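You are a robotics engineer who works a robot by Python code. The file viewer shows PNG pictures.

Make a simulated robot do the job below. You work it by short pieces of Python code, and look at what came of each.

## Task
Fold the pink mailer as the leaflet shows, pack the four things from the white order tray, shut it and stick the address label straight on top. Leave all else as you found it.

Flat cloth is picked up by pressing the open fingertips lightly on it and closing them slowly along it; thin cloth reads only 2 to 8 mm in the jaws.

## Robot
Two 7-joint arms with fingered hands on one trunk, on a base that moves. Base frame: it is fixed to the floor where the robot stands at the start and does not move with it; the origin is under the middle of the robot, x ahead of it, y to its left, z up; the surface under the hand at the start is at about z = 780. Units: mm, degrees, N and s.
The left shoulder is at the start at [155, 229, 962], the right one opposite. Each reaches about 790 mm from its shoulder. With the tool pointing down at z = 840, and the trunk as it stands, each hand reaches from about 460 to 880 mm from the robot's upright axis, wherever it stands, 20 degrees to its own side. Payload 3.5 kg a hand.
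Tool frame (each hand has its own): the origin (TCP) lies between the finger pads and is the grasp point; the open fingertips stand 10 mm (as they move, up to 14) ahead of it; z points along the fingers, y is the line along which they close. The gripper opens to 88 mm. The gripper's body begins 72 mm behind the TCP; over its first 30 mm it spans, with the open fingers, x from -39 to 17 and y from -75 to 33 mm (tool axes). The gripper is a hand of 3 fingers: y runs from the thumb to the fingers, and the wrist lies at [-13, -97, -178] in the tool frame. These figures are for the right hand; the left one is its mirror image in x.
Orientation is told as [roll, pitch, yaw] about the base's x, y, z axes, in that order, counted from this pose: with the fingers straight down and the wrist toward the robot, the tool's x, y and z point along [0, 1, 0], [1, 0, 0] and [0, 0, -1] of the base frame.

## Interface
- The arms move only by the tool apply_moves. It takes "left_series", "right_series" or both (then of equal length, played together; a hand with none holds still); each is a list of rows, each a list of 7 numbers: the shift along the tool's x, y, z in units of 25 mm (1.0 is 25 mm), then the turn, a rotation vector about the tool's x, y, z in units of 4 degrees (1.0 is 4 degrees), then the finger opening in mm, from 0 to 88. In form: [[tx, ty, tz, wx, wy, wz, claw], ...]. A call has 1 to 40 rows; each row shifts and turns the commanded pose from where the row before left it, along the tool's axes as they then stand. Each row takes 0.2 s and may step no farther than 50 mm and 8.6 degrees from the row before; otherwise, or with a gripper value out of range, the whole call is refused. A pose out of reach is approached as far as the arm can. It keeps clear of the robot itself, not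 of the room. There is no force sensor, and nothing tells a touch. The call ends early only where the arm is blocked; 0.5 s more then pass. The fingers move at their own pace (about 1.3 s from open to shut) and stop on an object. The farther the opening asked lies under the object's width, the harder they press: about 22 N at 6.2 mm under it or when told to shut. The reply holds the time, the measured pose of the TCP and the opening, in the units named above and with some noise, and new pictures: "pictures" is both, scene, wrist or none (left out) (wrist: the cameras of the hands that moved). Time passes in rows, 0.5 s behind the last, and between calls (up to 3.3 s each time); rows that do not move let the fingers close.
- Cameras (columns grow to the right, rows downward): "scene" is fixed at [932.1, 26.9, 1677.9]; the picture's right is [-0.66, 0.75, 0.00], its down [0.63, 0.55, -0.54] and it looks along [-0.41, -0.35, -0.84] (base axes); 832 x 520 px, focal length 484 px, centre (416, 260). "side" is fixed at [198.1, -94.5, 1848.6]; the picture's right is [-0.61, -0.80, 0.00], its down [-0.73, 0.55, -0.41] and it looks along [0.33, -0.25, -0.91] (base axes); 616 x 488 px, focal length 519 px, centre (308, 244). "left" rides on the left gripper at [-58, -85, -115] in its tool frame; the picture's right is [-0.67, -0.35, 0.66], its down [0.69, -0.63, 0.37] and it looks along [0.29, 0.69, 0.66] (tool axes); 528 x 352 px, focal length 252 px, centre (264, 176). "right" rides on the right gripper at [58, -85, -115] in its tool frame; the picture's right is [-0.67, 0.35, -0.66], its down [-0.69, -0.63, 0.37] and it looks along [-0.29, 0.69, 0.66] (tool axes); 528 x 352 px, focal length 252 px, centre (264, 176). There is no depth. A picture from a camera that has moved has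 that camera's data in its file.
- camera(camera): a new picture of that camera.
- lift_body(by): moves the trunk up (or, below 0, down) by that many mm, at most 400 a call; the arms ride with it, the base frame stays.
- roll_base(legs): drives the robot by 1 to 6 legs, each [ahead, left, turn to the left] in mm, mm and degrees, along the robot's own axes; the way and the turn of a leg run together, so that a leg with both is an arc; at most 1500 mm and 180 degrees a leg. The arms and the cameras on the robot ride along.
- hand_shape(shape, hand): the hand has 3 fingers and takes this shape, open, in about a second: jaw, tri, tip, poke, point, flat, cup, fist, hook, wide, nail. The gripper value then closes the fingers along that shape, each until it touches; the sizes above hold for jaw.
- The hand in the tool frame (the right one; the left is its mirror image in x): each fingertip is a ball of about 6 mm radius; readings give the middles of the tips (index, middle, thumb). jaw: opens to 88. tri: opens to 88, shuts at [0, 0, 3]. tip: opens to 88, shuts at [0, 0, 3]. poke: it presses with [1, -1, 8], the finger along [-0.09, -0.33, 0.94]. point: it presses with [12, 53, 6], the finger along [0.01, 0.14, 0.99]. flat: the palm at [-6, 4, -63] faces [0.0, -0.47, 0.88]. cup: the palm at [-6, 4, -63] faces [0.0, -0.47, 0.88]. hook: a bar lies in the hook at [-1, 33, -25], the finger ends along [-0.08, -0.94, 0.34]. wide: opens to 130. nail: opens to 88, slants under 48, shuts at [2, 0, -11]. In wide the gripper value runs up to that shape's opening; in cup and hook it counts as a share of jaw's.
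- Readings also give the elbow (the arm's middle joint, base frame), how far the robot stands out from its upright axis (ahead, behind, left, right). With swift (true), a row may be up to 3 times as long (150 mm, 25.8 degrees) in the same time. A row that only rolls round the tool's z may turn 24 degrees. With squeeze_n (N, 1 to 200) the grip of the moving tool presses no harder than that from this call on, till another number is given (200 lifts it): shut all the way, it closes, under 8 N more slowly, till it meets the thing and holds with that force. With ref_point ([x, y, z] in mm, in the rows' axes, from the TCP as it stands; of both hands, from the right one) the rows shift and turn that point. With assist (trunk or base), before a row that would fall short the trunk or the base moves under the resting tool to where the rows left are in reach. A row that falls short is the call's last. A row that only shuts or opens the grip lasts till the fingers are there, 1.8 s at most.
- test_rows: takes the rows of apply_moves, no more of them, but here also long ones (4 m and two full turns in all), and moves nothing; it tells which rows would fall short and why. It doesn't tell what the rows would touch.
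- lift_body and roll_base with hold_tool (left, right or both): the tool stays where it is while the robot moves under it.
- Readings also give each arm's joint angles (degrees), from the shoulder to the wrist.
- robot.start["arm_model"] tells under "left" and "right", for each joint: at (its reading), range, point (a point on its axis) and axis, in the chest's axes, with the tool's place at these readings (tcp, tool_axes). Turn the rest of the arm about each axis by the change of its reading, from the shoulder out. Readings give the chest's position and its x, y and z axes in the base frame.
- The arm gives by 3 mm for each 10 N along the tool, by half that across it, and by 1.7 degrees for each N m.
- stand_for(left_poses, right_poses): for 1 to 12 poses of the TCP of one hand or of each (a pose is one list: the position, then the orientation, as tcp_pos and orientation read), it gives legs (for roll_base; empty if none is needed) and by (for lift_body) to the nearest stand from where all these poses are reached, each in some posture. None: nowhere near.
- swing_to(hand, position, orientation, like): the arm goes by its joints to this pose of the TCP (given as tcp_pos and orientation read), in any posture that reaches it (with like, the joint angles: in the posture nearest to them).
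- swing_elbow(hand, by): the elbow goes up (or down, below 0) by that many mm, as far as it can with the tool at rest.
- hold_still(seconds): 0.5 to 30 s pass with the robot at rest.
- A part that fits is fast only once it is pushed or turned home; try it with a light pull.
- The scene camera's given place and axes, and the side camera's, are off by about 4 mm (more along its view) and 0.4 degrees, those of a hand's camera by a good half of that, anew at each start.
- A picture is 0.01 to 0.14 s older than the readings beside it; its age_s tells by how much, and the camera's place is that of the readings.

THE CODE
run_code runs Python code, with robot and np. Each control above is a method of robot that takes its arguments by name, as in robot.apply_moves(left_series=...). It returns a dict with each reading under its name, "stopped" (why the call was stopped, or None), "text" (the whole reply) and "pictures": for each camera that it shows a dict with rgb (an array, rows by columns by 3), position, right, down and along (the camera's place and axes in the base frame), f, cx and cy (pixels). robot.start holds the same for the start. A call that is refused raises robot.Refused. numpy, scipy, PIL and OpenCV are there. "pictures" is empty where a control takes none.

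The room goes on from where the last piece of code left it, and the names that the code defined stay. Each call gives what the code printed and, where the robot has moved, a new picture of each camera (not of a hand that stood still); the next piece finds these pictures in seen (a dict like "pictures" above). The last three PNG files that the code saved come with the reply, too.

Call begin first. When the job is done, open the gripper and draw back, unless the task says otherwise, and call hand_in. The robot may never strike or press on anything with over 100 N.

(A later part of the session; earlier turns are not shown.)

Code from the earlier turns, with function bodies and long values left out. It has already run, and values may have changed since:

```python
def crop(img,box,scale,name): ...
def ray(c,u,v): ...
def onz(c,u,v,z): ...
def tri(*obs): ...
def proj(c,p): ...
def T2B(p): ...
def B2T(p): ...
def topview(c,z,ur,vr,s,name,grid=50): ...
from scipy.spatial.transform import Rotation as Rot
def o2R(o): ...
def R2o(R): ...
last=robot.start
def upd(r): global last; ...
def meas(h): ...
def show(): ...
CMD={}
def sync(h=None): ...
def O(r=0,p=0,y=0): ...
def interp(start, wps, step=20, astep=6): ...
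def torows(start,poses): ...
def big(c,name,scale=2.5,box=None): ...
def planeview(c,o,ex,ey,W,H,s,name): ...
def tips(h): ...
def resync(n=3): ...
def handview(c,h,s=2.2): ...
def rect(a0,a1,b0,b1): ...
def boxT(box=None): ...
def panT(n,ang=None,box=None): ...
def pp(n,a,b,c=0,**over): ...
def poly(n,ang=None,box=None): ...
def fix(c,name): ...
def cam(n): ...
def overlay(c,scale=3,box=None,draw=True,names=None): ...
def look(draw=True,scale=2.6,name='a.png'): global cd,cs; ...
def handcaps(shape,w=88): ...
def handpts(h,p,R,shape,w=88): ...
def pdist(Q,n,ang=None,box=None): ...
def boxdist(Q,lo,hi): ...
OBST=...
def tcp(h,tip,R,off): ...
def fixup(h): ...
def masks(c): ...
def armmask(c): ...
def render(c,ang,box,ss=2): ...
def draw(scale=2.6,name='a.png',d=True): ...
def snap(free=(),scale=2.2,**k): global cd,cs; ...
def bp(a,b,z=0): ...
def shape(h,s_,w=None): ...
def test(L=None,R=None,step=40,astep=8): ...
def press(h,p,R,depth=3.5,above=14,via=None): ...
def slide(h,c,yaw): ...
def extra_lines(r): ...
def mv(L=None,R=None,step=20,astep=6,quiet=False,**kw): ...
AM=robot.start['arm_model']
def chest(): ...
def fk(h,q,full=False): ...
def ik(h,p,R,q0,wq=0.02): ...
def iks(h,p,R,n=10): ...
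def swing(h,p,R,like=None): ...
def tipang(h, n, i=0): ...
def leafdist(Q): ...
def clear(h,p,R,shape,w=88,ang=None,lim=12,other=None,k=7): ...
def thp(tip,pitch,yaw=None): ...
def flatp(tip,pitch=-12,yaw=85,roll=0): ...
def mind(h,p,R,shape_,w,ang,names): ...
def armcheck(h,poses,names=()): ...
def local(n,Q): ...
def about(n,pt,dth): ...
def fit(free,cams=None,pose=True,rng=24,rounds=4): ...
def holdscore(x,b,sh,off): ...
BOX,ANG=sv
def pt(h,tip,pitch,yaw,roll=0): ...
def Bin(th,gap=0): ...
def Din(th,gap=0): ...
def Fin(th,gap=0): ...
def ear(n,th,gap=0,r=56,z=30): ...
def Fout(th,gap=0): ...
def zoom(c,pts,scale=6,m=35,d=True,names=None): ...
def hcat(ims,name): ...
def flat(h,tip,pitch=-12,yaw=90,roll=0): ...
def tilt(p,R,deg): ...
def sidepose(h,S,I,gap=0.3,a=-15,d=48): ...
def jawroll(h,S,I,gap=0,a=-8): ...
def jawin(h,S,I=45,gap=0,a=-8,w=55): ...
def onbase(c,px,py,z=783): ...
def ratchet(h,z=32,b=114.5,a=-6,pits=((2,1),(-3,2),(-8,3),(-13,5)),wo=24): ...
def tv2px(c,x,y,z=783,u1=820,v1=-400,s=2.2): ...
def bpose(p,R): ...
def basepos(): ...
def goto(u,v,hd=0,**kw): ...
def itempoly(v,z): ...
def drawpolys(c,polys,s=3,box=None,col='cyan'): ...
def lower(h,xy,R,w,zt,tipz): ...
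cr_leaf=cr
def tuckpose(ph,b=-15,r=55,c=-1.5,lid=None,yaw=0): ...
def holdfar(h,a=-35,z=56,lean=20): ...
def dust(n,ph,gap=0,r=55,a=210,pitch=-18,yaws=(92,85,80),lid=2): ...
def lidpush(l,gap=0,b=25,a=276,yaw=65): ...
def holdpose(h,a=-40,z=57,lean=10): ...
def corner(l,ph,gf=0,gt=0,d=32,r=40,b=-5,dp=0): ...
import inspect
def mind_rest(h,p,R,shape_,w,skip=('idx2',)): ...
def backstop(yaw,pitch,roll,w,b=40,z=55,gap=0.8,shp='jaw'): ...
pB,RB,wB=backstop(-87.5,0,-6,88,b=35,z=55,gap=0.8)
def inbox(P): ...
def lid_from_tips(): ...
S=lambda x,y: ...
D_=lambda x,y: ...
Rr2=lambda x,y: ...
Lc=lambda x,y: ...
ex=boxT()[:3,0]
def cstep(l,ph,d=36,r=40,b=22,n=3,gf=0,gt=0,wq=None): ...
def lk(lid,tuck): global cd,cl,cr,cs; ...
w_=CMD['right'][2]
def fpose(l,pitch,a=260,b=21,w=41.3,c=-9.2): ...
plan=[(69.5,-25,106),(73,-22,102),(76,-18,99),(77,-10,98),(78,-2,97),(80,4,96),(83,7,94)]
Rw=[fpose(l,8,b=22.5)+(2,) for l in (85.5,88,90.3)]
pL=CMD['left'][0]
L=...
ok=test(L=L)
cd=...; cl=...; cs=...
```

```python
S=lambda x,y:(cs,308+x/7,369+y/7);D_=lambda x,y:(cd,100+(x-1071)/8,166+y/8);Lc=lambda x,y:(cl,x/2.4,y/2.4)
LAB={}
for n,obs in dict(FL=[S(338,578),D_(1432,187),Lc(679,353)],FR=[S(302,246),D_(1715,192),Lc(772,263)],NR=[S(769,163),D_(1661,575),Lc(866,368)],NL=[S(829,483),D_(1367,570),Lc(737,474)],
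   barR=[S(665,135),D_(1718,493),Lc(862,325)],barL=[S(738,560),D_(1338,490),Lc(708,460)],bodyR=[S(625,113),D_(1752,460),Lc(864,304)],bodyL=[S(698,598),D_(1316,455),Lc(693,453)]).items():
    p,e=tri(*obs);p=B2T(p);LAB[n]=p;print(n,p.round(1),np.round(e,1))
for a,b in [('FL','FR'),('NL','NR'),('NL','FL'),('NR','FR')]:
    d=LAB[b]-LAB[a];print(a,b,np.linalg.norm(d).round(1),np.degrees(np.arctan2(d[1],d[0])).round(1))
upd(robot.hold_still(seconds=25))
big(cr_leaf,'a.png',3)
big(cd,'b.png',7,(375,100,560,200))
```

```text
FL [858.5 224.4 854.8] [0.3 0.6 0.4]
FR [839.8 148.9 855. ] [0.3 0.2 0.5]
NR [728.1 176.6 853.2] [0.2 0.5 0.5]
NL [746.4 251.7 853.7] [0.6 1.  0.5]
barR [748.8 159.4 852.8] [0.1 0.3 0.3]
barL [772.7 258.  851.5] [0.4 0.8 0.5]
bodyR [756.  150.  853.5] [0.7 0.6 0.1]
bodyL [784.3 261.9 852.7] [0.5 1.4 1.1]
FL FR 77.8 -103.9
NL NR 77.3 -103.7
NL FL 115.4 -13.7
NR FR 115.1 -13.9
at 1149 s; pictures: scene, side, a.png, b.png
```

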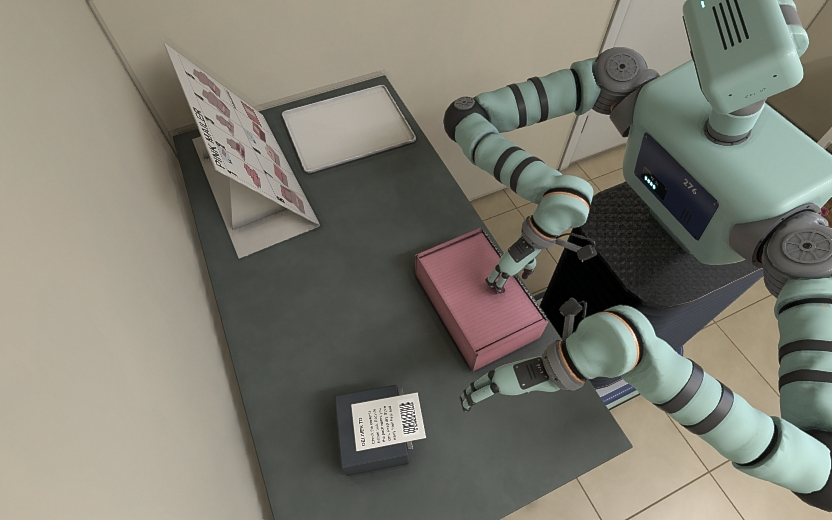

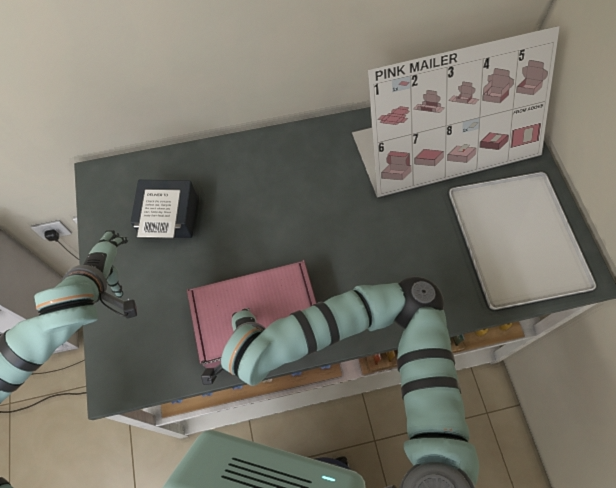

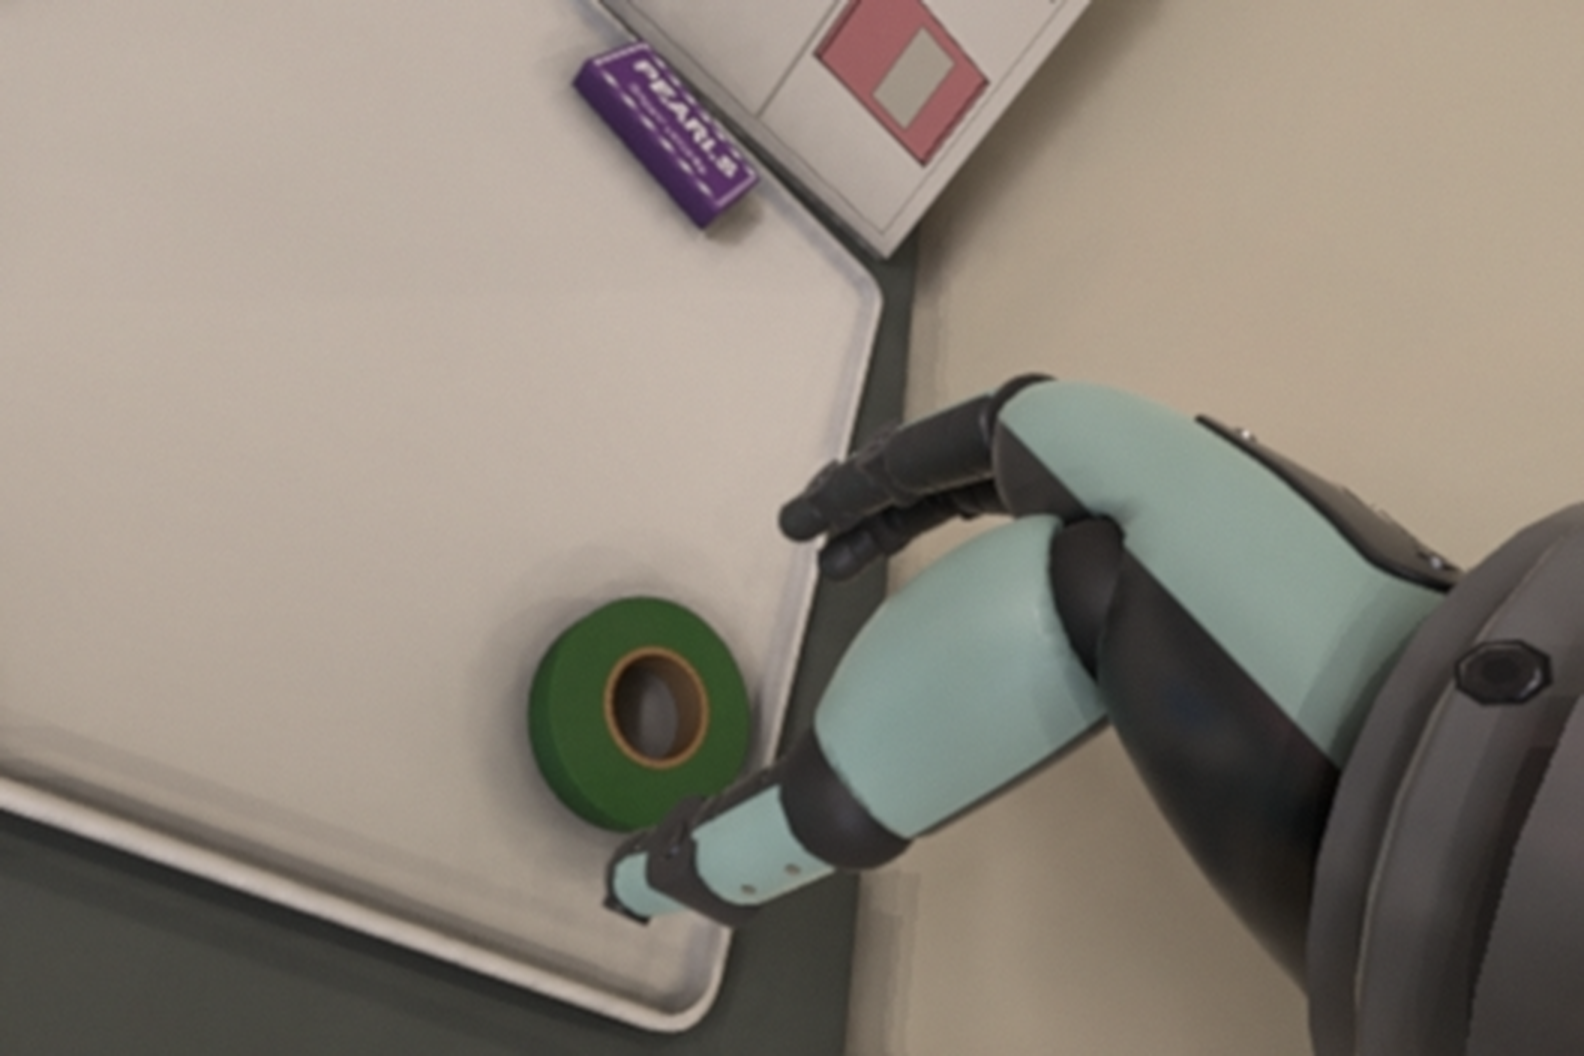

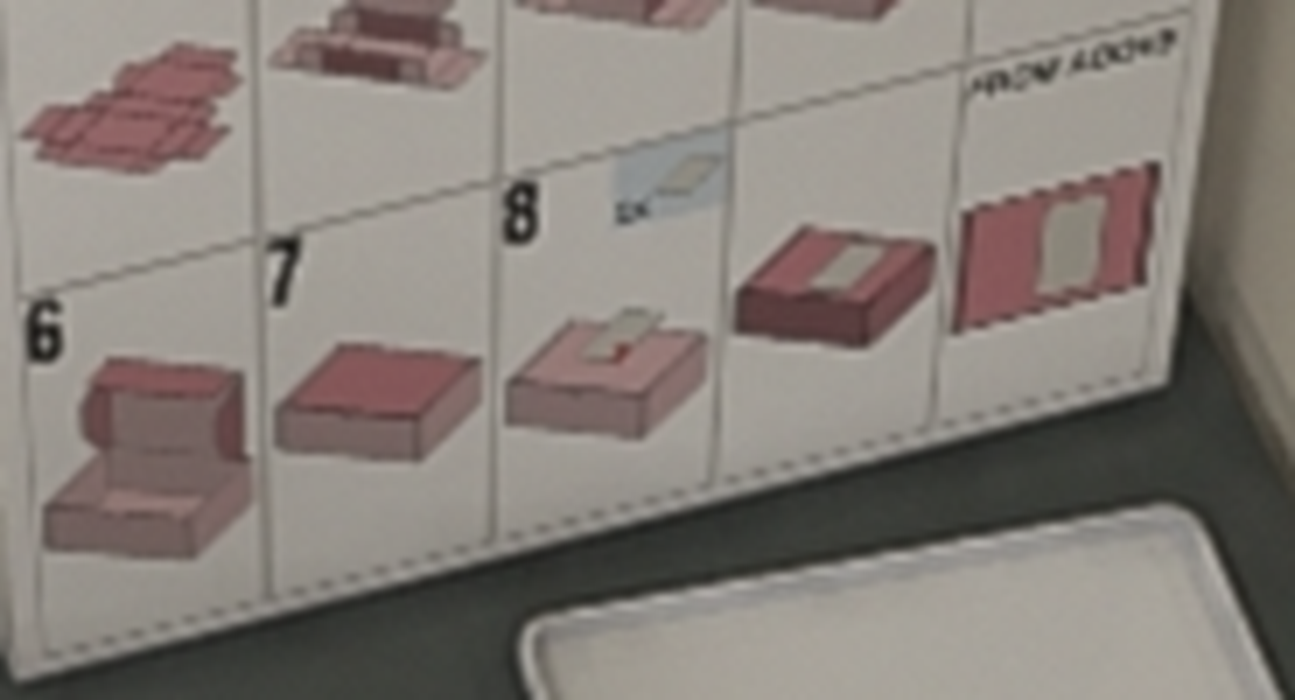

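```python
pR,RR,wR=CMD['right']
mv(R=[(pR+[0,0,8],RR,wR,6),(pR+[0,0,30],RR,wR,6),(pR+[0,0,70],RR,wR,4)],step=10)
upd(robot.hold_still(seconds=3))
cs=cam('scene');cd=cam('side');cr=cam('right')
big(cr,'c.png',2.4)
P=np.array([bp(a,b,z) for a in(-80,80) for b in(-122,122) for z in (0,80)])
a,ba=zoom(cs,P,6,10,False);b,bb=zoom(cd,P,6,10,False);print(ba,bb);hcat([a,b],'a.png')
```

```text
right at [476.1  62.9 939. ] [-0.3  7.8  1.3] err [-0.2  1.3 -1.8] w 41.1 q [101, 39, -61, 120, 116, -132, 144]
(404, 216, 559, 383) (175, 247, 333, 380)
at 1155 s; pictures: scene, right, side, c.png, a.png
```

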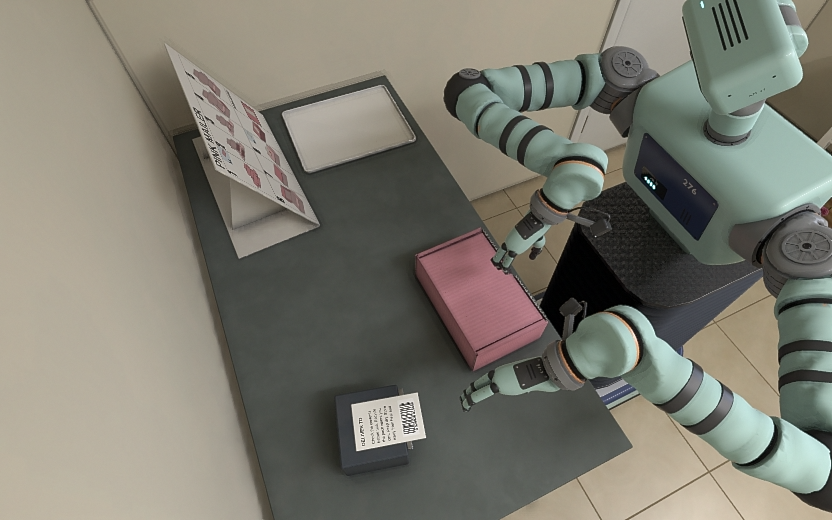

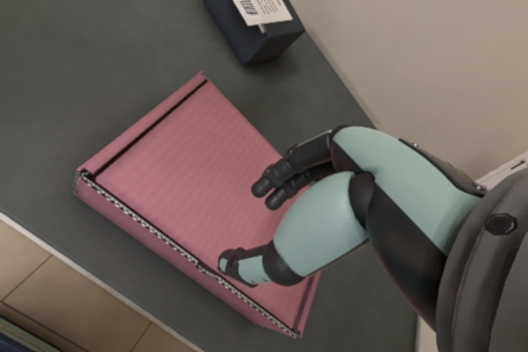

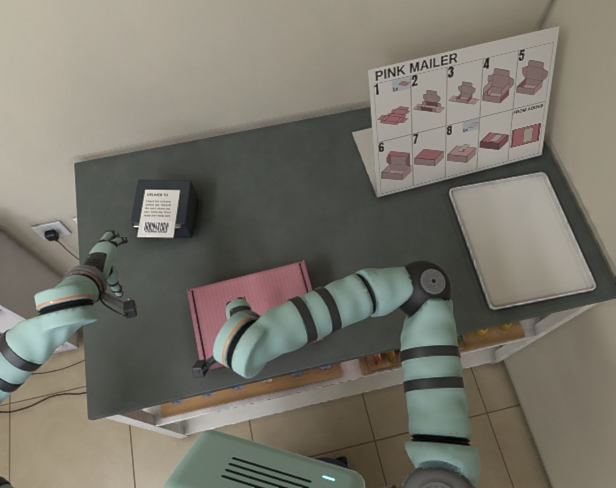

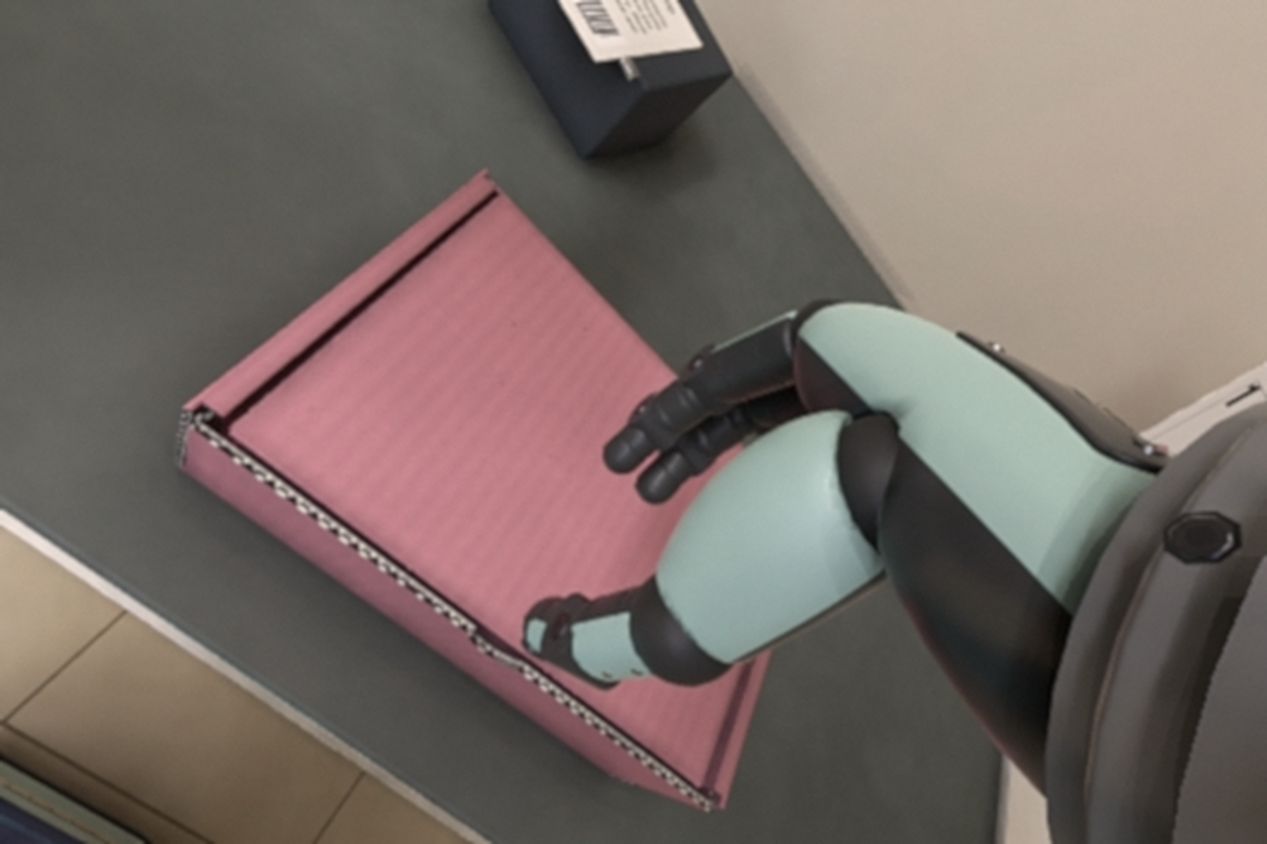

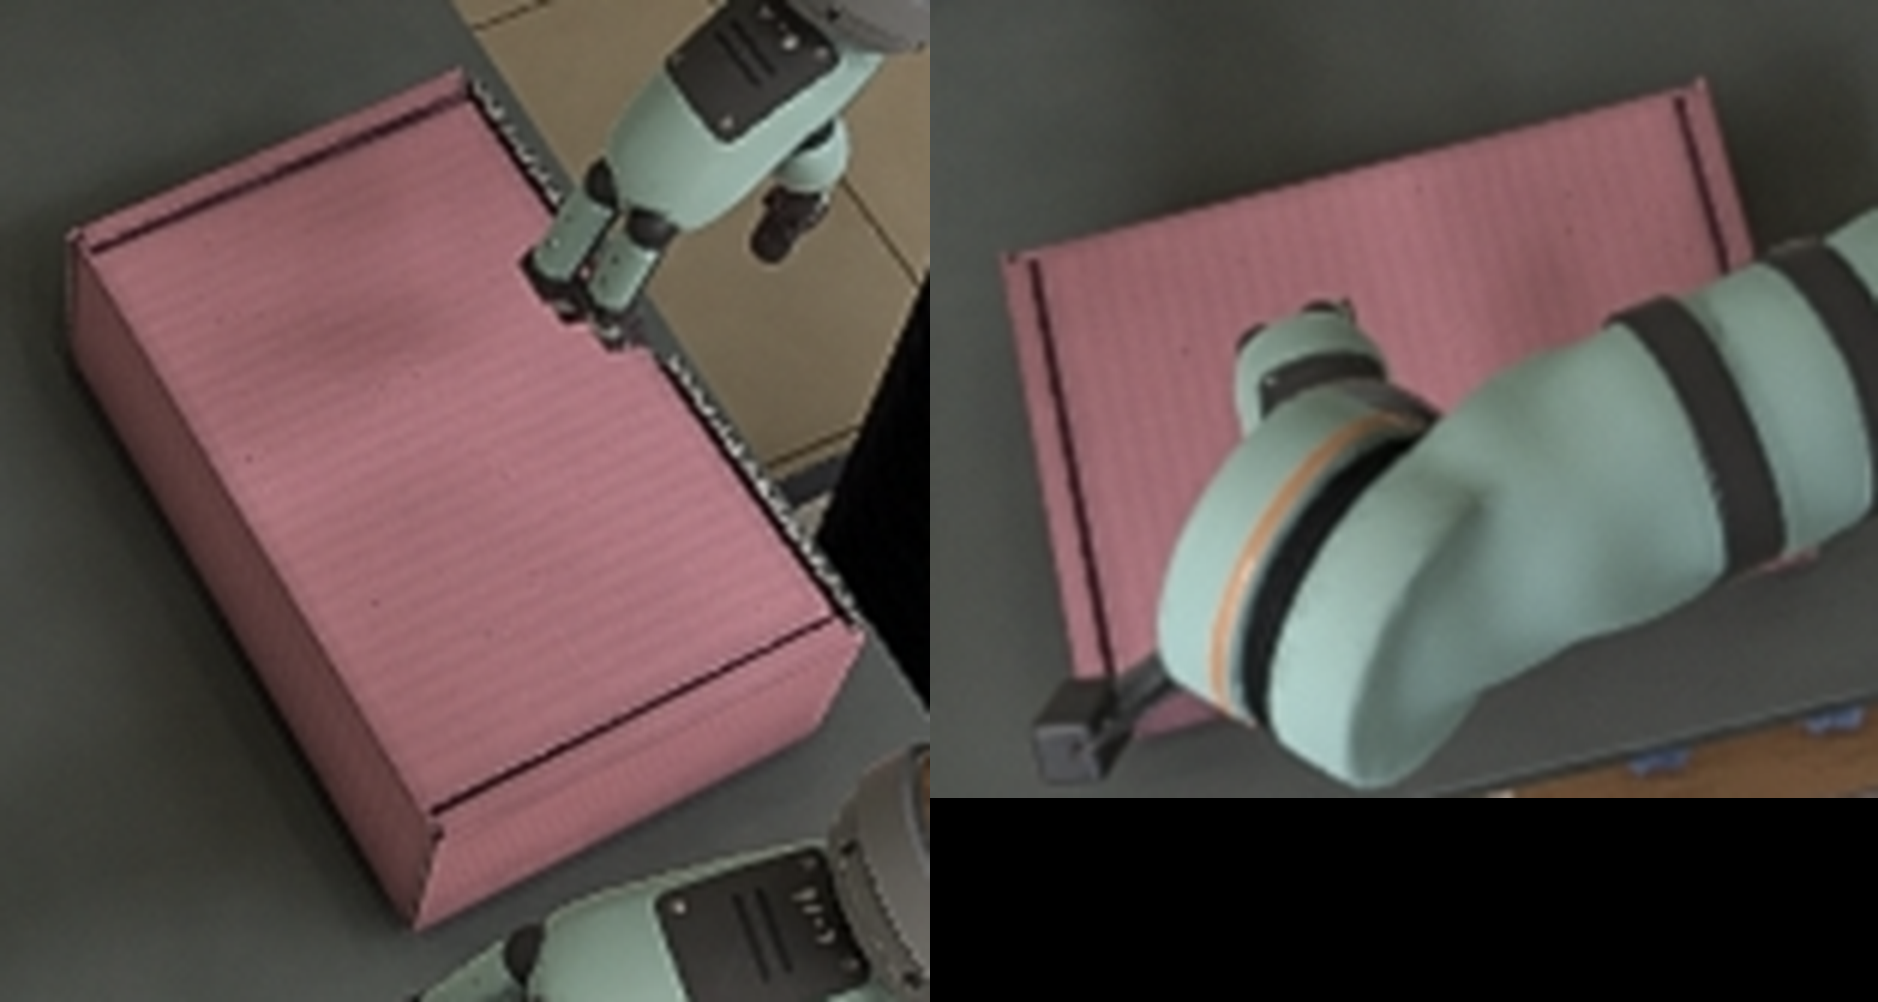

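```python
ANG.update(lid=90.5,tuck=90,F=89,DL=92,DR=92)
N,Q,Rr=handpts('left',np.zeros(3),np.eye(3),'jaw',0)
for n in dict.fromkeys(N): print(n,Q[N==n][0].round(0),Q[N==n][-1].round(0),Rr[N==n][[0,-1]])
print(basepos())
```

```text
palm [ -5.  20. -68.] [ 18. -50. -97.] [12. 12.]
flange [  13.  -57. -113.] [  13.  -66. -128.] [34. 34.]
wrist [  13.  -70. -140.] [  13. -110. -200.] [32. 46.]
cam [ -58.  -85. -115.] [ -66. -100. -130.] [22.  9.]
idx0 [ -7.  26. -65.] [ -6.  12. -28.] [7.5 7.5]
idx1 [ -6.  12. -28.] [ -5.   7. -10.] [6.5 6.5]
idx2 [ -5.   7. -10.] [-5.  6.  2.] [6. 6.]
mid0 [  9.  26. -65.] [  9.  20. -26.] [7.5 7.5]
mid1 [  9.  20. -26.] [  9.  10. -10.] [6.5 6.5]
mid2 [  9.  10. -10.] [9. 6. 3.] [6. 6.]
thb0 [-10. -22. -78.] [ -6. -24. -39.] [13. 13.]
thb1 [ -6. -24. -39.] [ -2. -10. -12.] [7. 7.]
thb2 [ -2. -10. -12.] [ 0. -6.  2.] [6.5 6.5]
(array([31.4782706 , 63.90006635]), 0.3999999999999986)
at 1155 s; pictures: none, as the robot has not moved
```

```python
def RF(t,yaw,roll=0):
    t=np.radians(t);y=np.radians(yaw)
    z=np.array([np.cos(t)*np.cos(y),np.cos(t)*np.sin(y),-np.sin(t)]);yy=np.array([-np.sin(t)*np.cos(y),-np.sin(t)*np.sin(y),-np.cos(t)])
    R_=np.c_[np.cross(yy,z),yy,z]
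    return R_@Rot.from_euler('z',roll,degrees=True).as_matrix()
NM=(LAB['NL']+LAB['NR'])/2;lyaw=-13.8;ld=np.array([np.cos(np.radians(lyaw)),np.sin(np.radians(lyaw)),0])
pick=NM+ld*10;print(pick)
place=bp(-47,-20,75+20)
rng=np.random.default_rng(0)
def sols(h,p,R_,n=25):
    lo,hi=np.array(AM[h]['range']).T;out=[]
    for i in range(n):
        q0=lo+(hi-lo)*(0.15+0.7*rng.random(7));q,e=ik(h,p,R_,q0,0.002)
        if e<1:
            pts=fk(h,q,True)[2];m=np.minimum(q-lo,hi-q).min()
            out.append((round(m),q.round().astype(int).tolist(),pts[3].round().astype(int).tolist()))
    out.sort(key=lambda x:-x[0]);return out
print('now',np.round(last['left_joint angles']),AM['left']['range'])
for nm,p,R_ in [('pick',pick,RF(5,lyaw)),('place',place,RF(14,1.5))]:
    print(nm,R2o(R_).round())
    for s in sols('left',p,R_)[:10]: print('  ',s)
```

```text
[746.94807163 211.72122249 853.43840303]
now [ 80.  69. -46. 112.  82. -86.  76.] [[-66.0, 170.0], [-23.0, 147.0], [-147.0, 147.0], [2.0, 144.0], [-164.0, 164.0], [-164.0, 164.0], [-172.0, 172.0]]
pick [ -0.  85. 166.]
   (54, [85, 53, -75, 90, 57, -56, -104], [397, 454, 1021])
   (54, [74, 49, -58, 90, 57, -65, -112], [387, 452, 972])
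   (54, [70, 46, -51, 90, 56, -68, -115], [382, 447, 951])
   (53, [95, 54, -90, 91, 56, -49, -97], [405, 446, 1060])
   (51, [64, 40, -40, 90, 54, -74, -121], [373, 432, 916])
   (45, [60, 34, -30, 89, 51, -79, -127], [364, 413, 887])
   (17, [107, 53, -108, 90, -147, 40, 73], [412, 426, 1105])
   (16, [53, 3, 6, 89, 33, -92, -156], [333, 280, 824])
   (15, [95, 54, -91, 90, -149, 48, 59], [405, 446, 1062])
   (14, [92, 54, -86, 90, -150, 51, 55], [403, 449, 1050])
place [   0.   76. -178.]
   (28, [101, 20, -80, 116, 95, -129, -19], [441, 271, 1044])
   (28, [130, 19, -104, 116, 93, -90, -21], [411, 226, 1182])
   (25, [132, 19, -105, 116, -139, 88, 107], [407, 222, 1189])
   (19, [126, 20, -100, 116, -145, 96, 101], [421, 237, 1162])
   (19, [126, 20, -100, 116, -145, 96, 101], [421, 236, 1163])
   (13, [121, 21, -96, 116, -151, 103, 95], [429, 246, 1140])
   (10, [118, 21, -94, 116, -154, 106, 92], [433, 252, 1127])
   (3, [112, 22, -89, 116, -161, 114, 85], [438, 260, 1099])
   (3, [112, 22, -89, 116, -161, 114, 85], [438, 260, 1099])
   (3, [112, 22, -89, 116, -161, 114, 85], [438, 260, 1099])
at 1155 s; pictures: none, as the robot has not moved
```

```python
Rw=[(np.array([500,30,990.]),O(0,0,10),41),(np.array([560,-190,980.]),O(0,0,35),0)]
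if test(R=Rw):
    armcheck('right',[(a,b) for a,b,c in Rw],['lid'])
    mv(R=Rw,step=25)
L=[(np.array([620,280,1060.]),O(0,-15,-10),30)]
if test(L=L): mv(L=L,step=25)
pre=pick-ld*90+[0,0,190]
S_=sols('left',pre,RF(5,lyaw));print(S_[:6])
```

```text
8 rows: ['every row is in reach']
right keep worst (90, 'table', 1) elbow z [1072, 916]
right mid worst (232, 'wall', 1) elbow z [1134, 1060]
right at [ 558.4 -190.9  979.9] [-0.1 -0.3 35. ] err [-1.6 -0.9 -0.1] w 0.0 q [56, 56, 1, 113, 116, -125, 53]
3 rows: ['every row is in reach']
left at [ 619.6  279.4 1060.6] [  0.3 -15.2 -10. ] err [-0.4 -0.6  0.6] w 30.9 q [88, 76, -41, 113, 93, -90, 75]
[(30, [77, 58, -32, 114, 87, -104, -101], [374, 486, 1022]), (29, [115, 75, -85, 115, 85, -67, -98], [338, 503, 1171]), (29, [111, 74, -80, 115, -133, 70, 43], [341, 505, 1159]), (28, [67, 30, -7, 113, 84, -136, -104], [391, 392, 921]), (28, [105, 74, -73, 115, -136, 74, 40], [345, 507, 1141]), (28, [104, 73, -72, 115, -136, 75, 39], [346, 507, 1140])]
at 1161 s; pictures: scene, right, left, side
```

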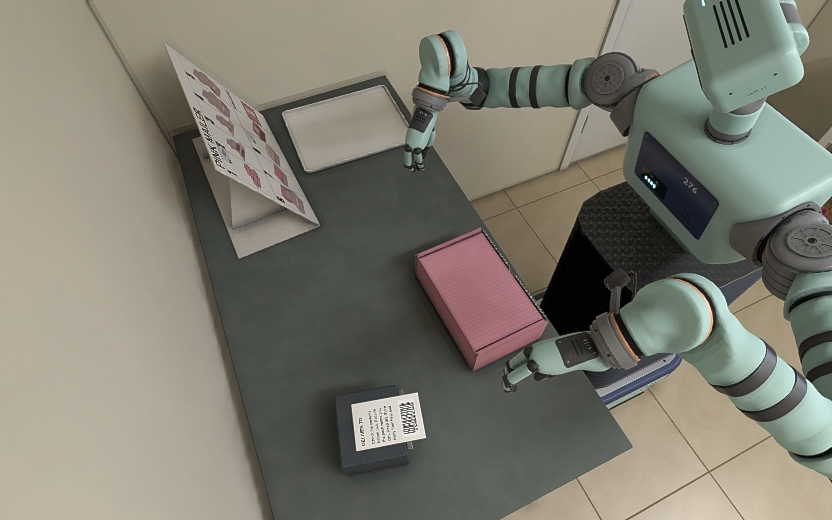

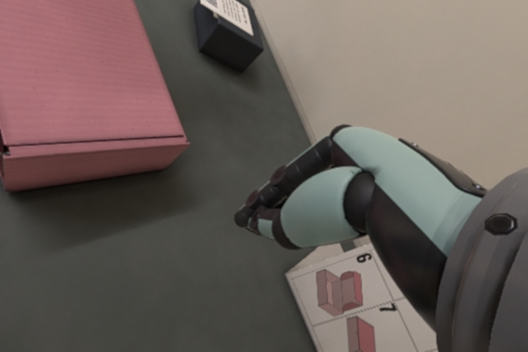

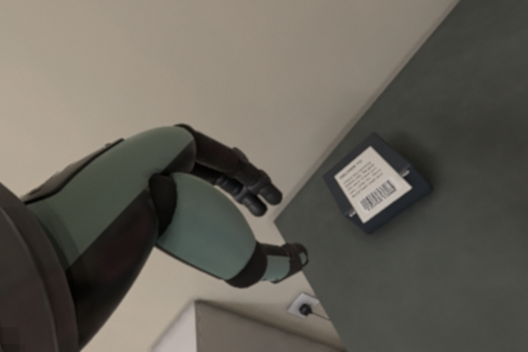

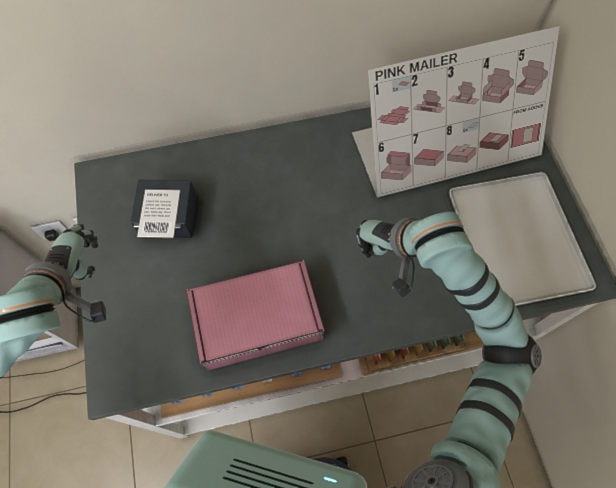

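```python
print('r elbow',B2T(last['right_elbow']).round())
cs=cam('scene');cd=cam('side')
P=np.array([bp(a,b,z) for a in(-80,80) for b in(-122,122) for z in (0,80)])
a,ba=zoom(cs,P,6,10,False);b,bb=zoom(cd,P,6,10,False);print(ba,bb);hcat([a,b],'a.png')
q0=np.array(last['left_joint angles'],float)
q1,e=ik('left',pre,RF(5,lyaw),[88,65,-48,114,87,-92,-100],0.02);print(q1.round(),e)
for t in np.linspace(0,1,9):
    p,R_,pts=fk('left',q0+(q1-q0)*t,True);print(p.round(),R_[:,2].round(2),pts[3].round())
```

```text
r elbow [ 328. -383.  950.]
(404, 216, 559, 383) (175, 247, 333, 380)
[  87.   66.  -47.  114.   87.  -91. -100.] 0.0005604384142100374
Traceback (most recent call last):
  File "code213", line 8, in <module>
    p,R_,pts=fk('left',q0+(q1-q0)*t,True);print(p.round(),R_[:,2].round(2),pts[3].round())
    ^^^^^^^^
ValueError: too many values to unpack (expected 3)
at 1161 s; pictures: a.png
```

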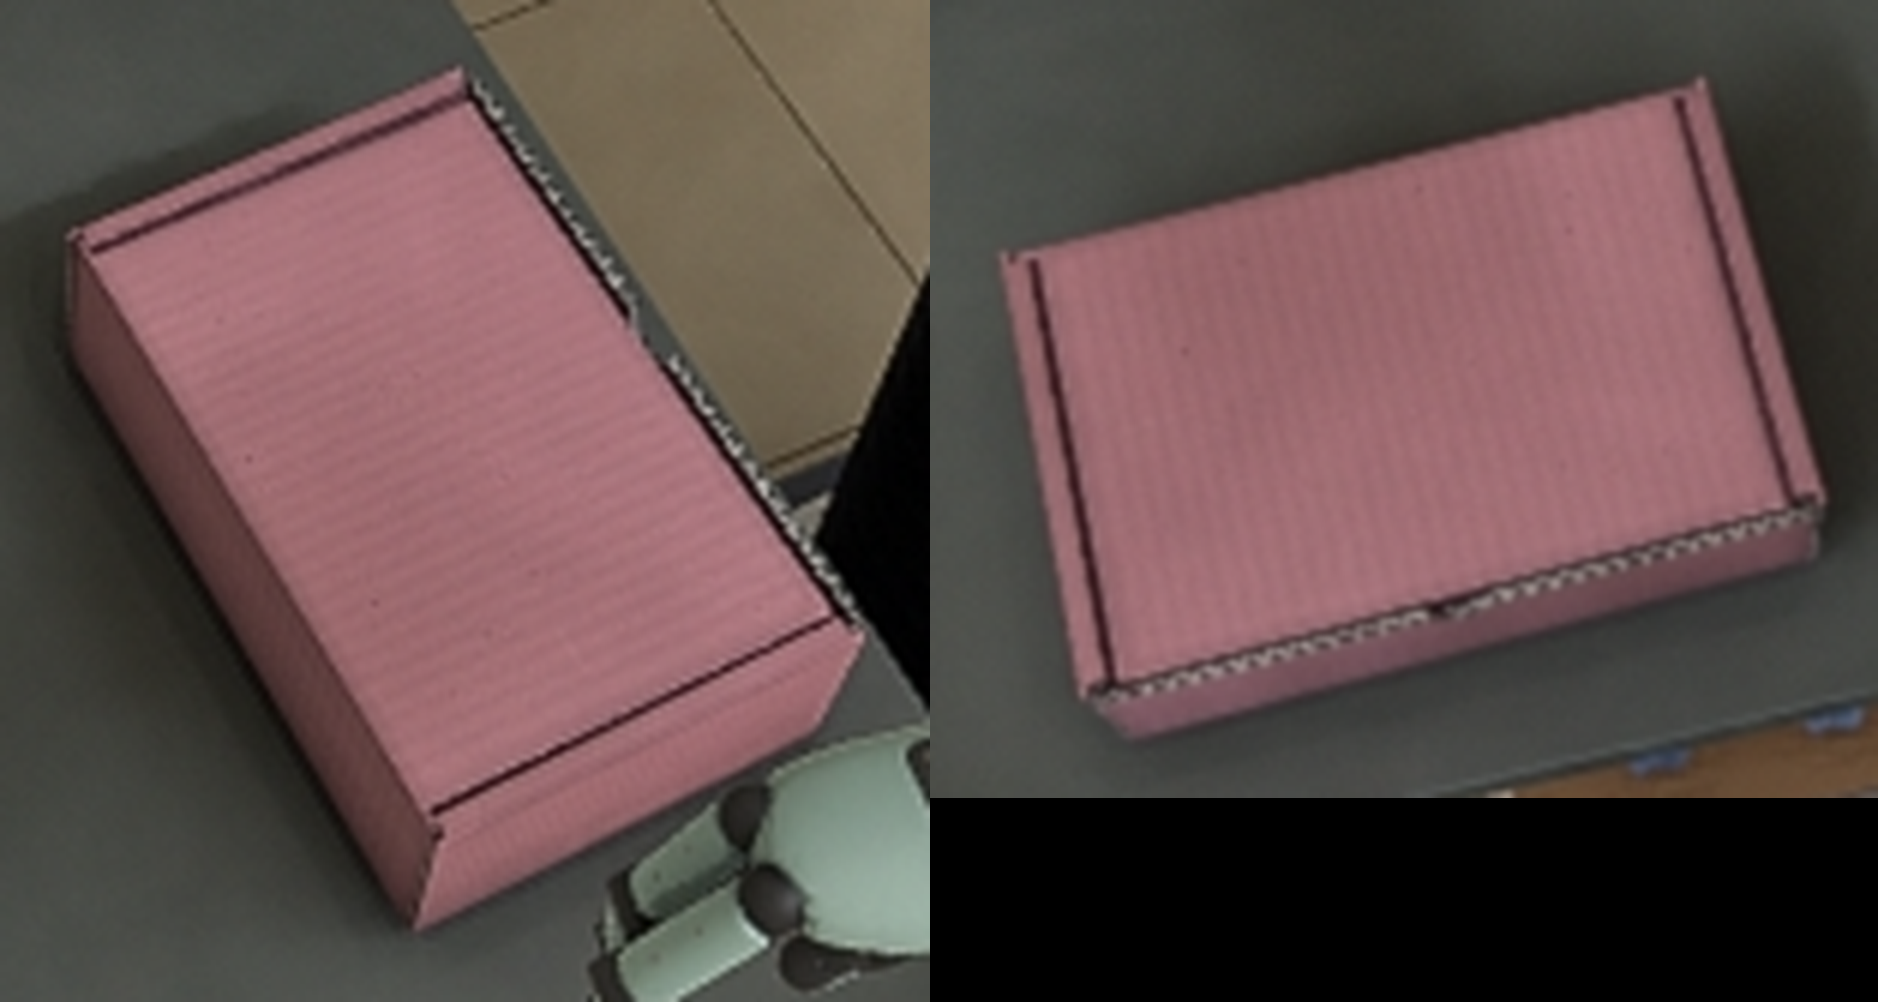

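```python
S=lambda x,y:(cs,404+x/6,216+y/6);D_=lambda x,y:(cd,175+(x-930)/6,247+y/6)
LID={}
for n,obs in dict(BL=[S(432,812),D_(1034,260)],BR=[S(91,251),D_(1680,97)],FR=[S(468,94),D_(1793,501)],FL=[S(838,618),D_(1112,683)]).items():
    p,e=tri(*obs);p=B2T(p);LID[n]=p;print(n,p.round(1),np.round(e,1),inbox(p))
C=np.mean(list(LID.values()),0);print(C)
for a,b in [('BL','BR'),('FL','FR'),('FL','BL'),('FR','BR')]:
    d=LID[b]-LID[a];print(a,b,np.linalg.norm(d).round(1),np.degrees(np.arctan2(d[1],d[0])).round(1))
for t in np.linspace(0,1,9):
    o=fk('left',q0+(q1-q0)*t,True);print(o[0].round(),o[1][:,2].round(2),o[2][3].round())
# leaflet panel via homography
src=np.float32([[815,53],[922,165],[990,82]]) 
big(cr_leaf,'a.png',12,(262,0,340,62))
cr=cam('right');big(cr,'b.png',2.4)
```

```text
BL [602.5 152.8 856.1] [0.5 0.5] [[ 67.7 110.8  73.1]]
BR [612.8 -71.  856.1] [0.6 0.6] [[  73.  -113.2   73.1]]
FR [466.3 -76.6 856.6] [0.2 0.2] [[ -73.6 -115.5   73.6]]
FL [456.5 147.3 854.6] [0.1 0.1] [[-78.3 108.6  71.6]]
[534.5414063   38.10804533 855.84511489]
BL BR 224.1 -87.3
FL FR 224.2 -87.5
FL BL 146.1 2.2
FR BR 146.6 2.2
[ 617.  281. 1064.] [ 0.26 -0.04 -0.96] [ 326.  534. 1102.]
[ 618.  286. 1054.] [ 0.32  0.18 -0.93] [ 331.  531. 1099.]
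[ 622.  290. 1048.] [ 0.43  0.35 -0.83] [ 336.  527. 1095.]
[ 629.  292. 1045.] [ 0.57  0.46 -0.68] [ 340.  523. 1092.]
[ 637.  289. 1044.] [ 0.72  0.47 -0.51] [ 345.  520. 1088.]
[ 646.  282. 1046.] [ 0.86  0.38 -0.34] [ 349.  516. 1085.]
[ 653.  270. 1047.] [ 0.95  0.22 -0.2 ] [ 354.  512. 1081.]
[ 658.  253. 1046.] [ 0.99  0.   -0.11] [ 358.  508. 1077.]
[ 660.  233. 1043.] [ 0.97 -0.24 -0.09] [ 362.  504. 1074.]
at 1161 s; pictures: a.png, b.png
```

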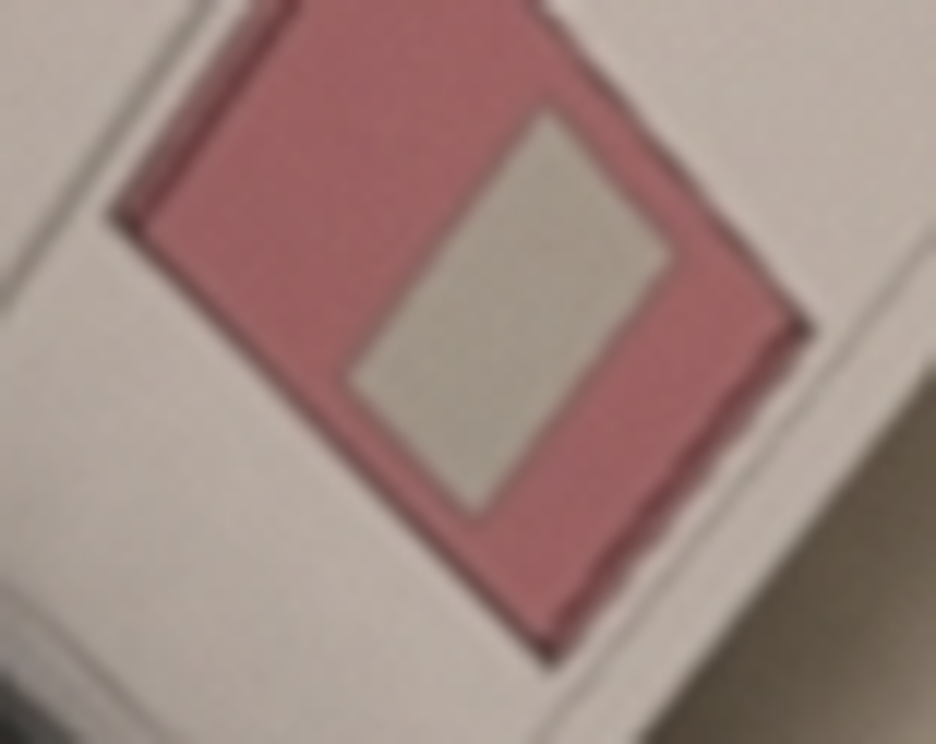

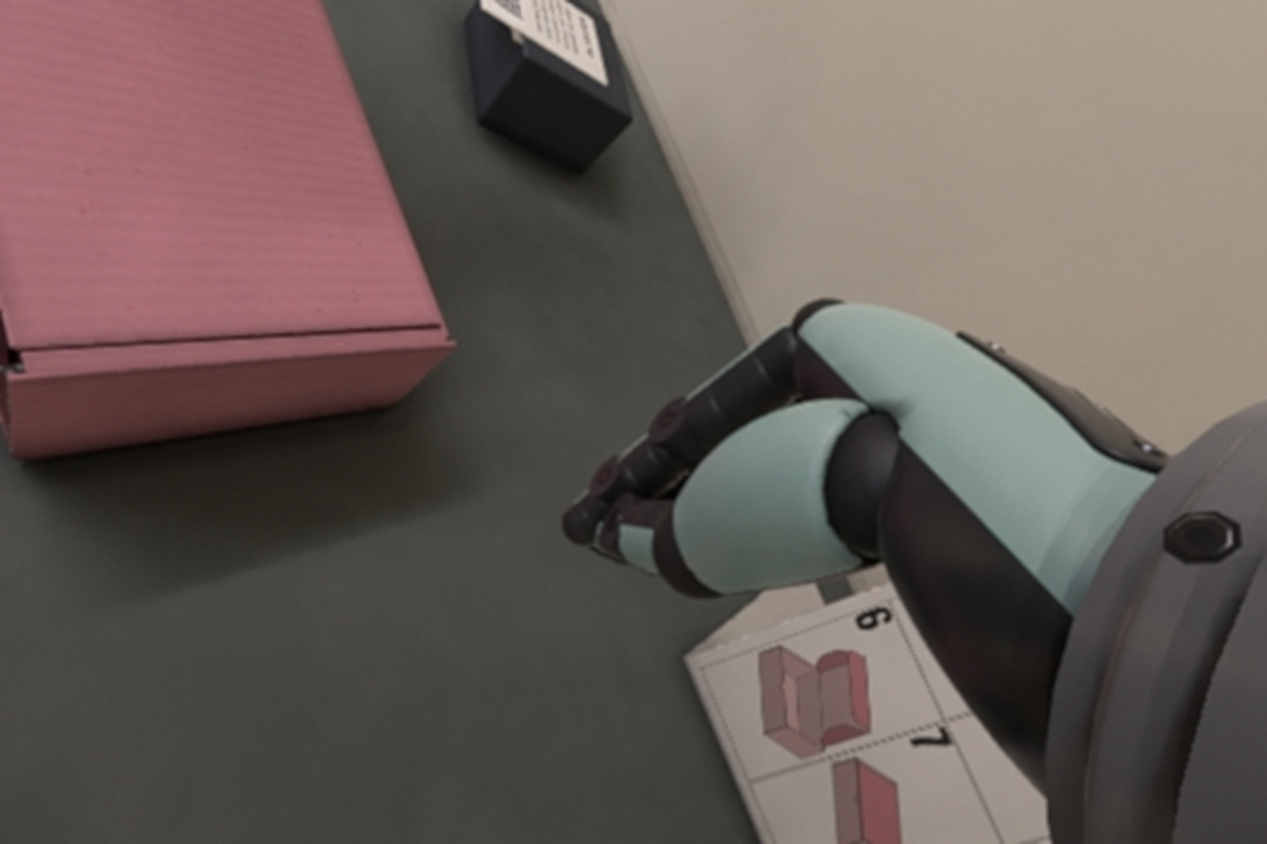

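```python
import cv2
def isect(a,b,c,d):
    l1=np.cross([*a,1],[*b,1]);l2=np.cross([*c,1],[*d,1]);x=np.cross(l1,l2);return x[:2]/x[2]
BLp=isect((104,214),(250,0),(819,328),(545,0))
H=cv2.getPerspectiveTransform(np.float32([(104,214),(552,672),(819,328),BLp]),np.float32([(-77,121.5),(-77,-121.5),(77,-121.5),(77,121.5)]))
lp=cv2.perspectiveTransform(np.float32([[(343,381),(475,526),(680,256),(547,102)]]),H)[0];print(lp.round(1),lp.mean(0))
BOX['c'][:2]=[534.3,38.1];BOX['yaw']=2.5
swing('left',pre,RF(5,lyaw),like=q1)
CMD['left']=(CMD['left'][0],CMD['left'][1],30)
cl=cam('left');big(cl,'b.png',2.4)
```

```text
[[-58.2  16. ]
 [-60.  -59.2]
 [ 56.5 -59.7]
 [ 56.1  15.5]] [ -1.4231329 -21.85279  ]
[] left [ 659.3  232.2 1043.3] [ 87.  68. -48. 115.  87. -91. -99.] [ 358.  505. 1081.]
at 1164 s; pictures: scene, left, side, b.png
```

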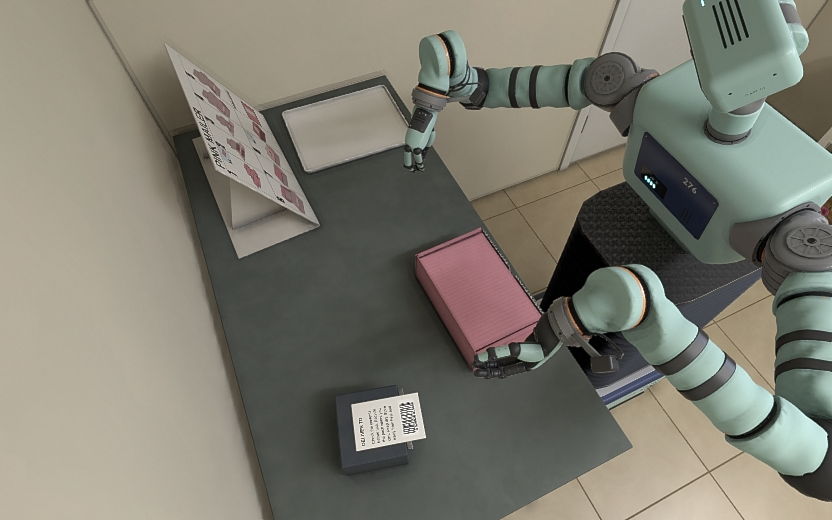

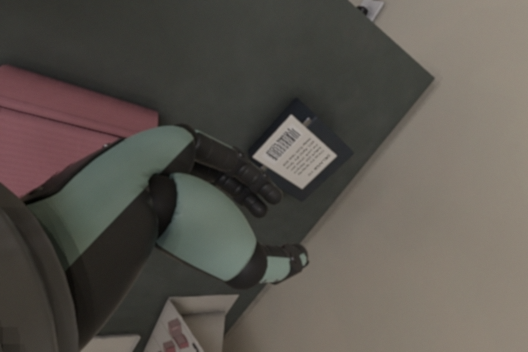

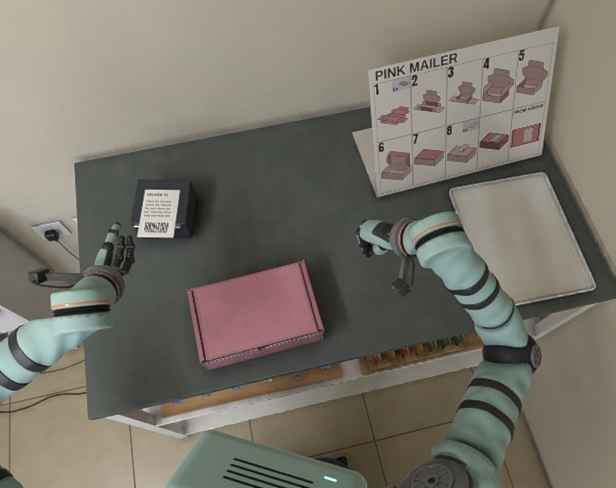

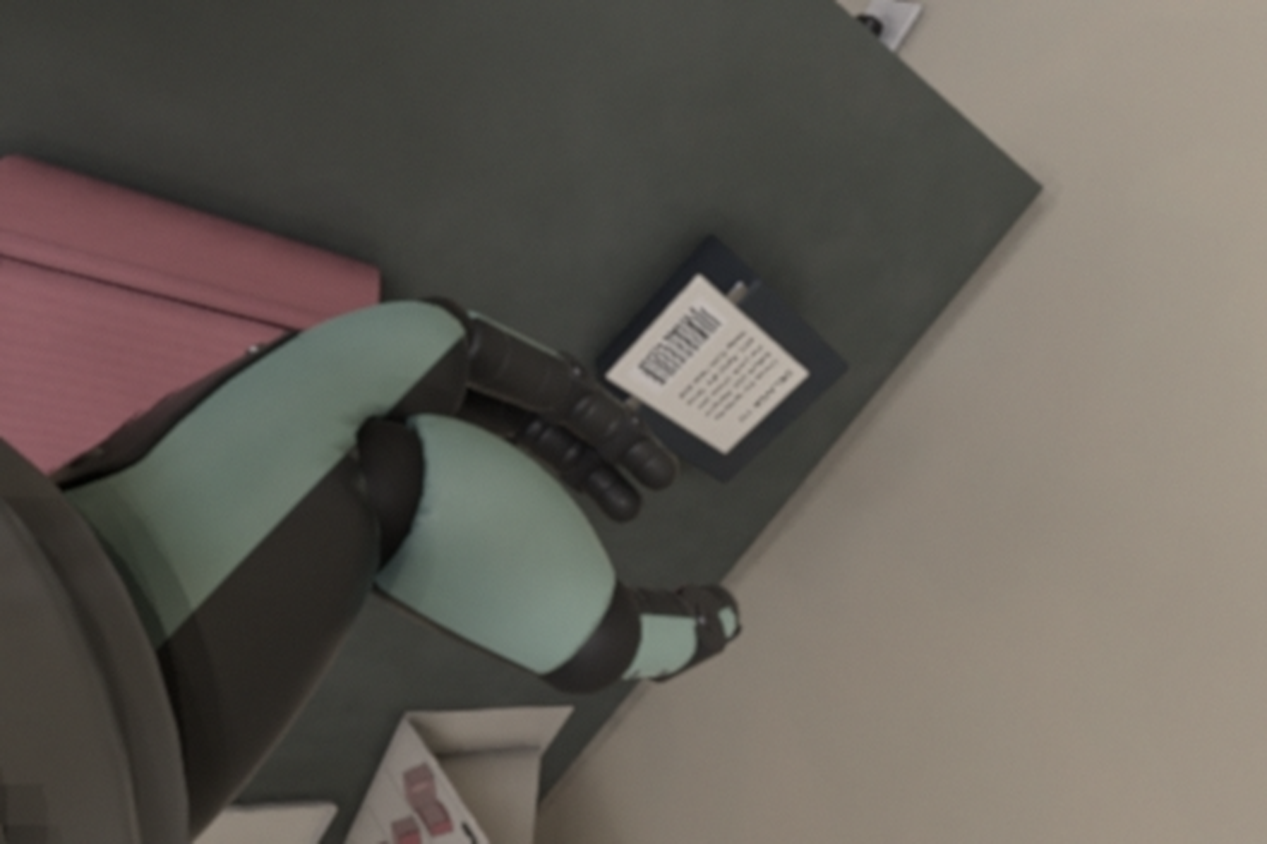

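```python
OBST['disp']=((775,125,780),(905,275,855))
Rp=RF(3,lyaw);pick=NM+ld*9
L=[(pick-ld*60+[0,0,60],Rp,30),(pick-ld*40,Rp,30)]
ok=test(L=L+[(pick,Rp,30)]);armcheck('left',[(a,b) for a,b,c in L],['lid','SL'])
for q in L+[(pick,Rp,30)]: print(clear('left',q[0],q[1],'jaw',30,lim=30))
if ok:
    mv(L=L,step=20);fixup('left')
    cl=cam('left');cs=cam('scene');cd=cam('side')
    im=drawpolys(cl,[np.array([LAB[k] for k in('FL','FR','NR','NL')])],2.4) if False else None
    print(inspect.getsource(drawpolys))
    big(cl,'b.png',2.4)
```

```text
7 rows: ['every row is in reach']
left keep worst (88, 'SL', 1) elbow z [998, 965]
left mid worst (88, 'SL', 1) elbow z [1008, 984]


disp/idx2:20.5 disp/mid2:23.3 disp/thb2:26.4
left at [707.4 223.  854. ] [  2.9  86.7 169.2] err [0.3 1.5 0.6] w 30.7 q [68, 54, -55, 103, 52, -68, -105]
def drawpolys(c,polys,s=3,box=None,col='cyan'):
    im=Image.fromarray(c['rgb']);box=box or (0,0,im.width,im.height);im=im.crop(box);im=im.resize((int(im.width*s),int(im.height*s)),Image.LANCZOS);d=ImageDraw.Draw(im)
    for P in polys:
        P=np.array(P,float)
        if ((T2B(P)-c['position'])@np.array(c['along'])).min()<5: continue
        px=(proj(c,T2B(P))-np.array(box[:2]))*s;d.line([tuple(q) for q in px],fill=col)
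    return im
at 1166 s; pictures: scene, left, side, b.png
```

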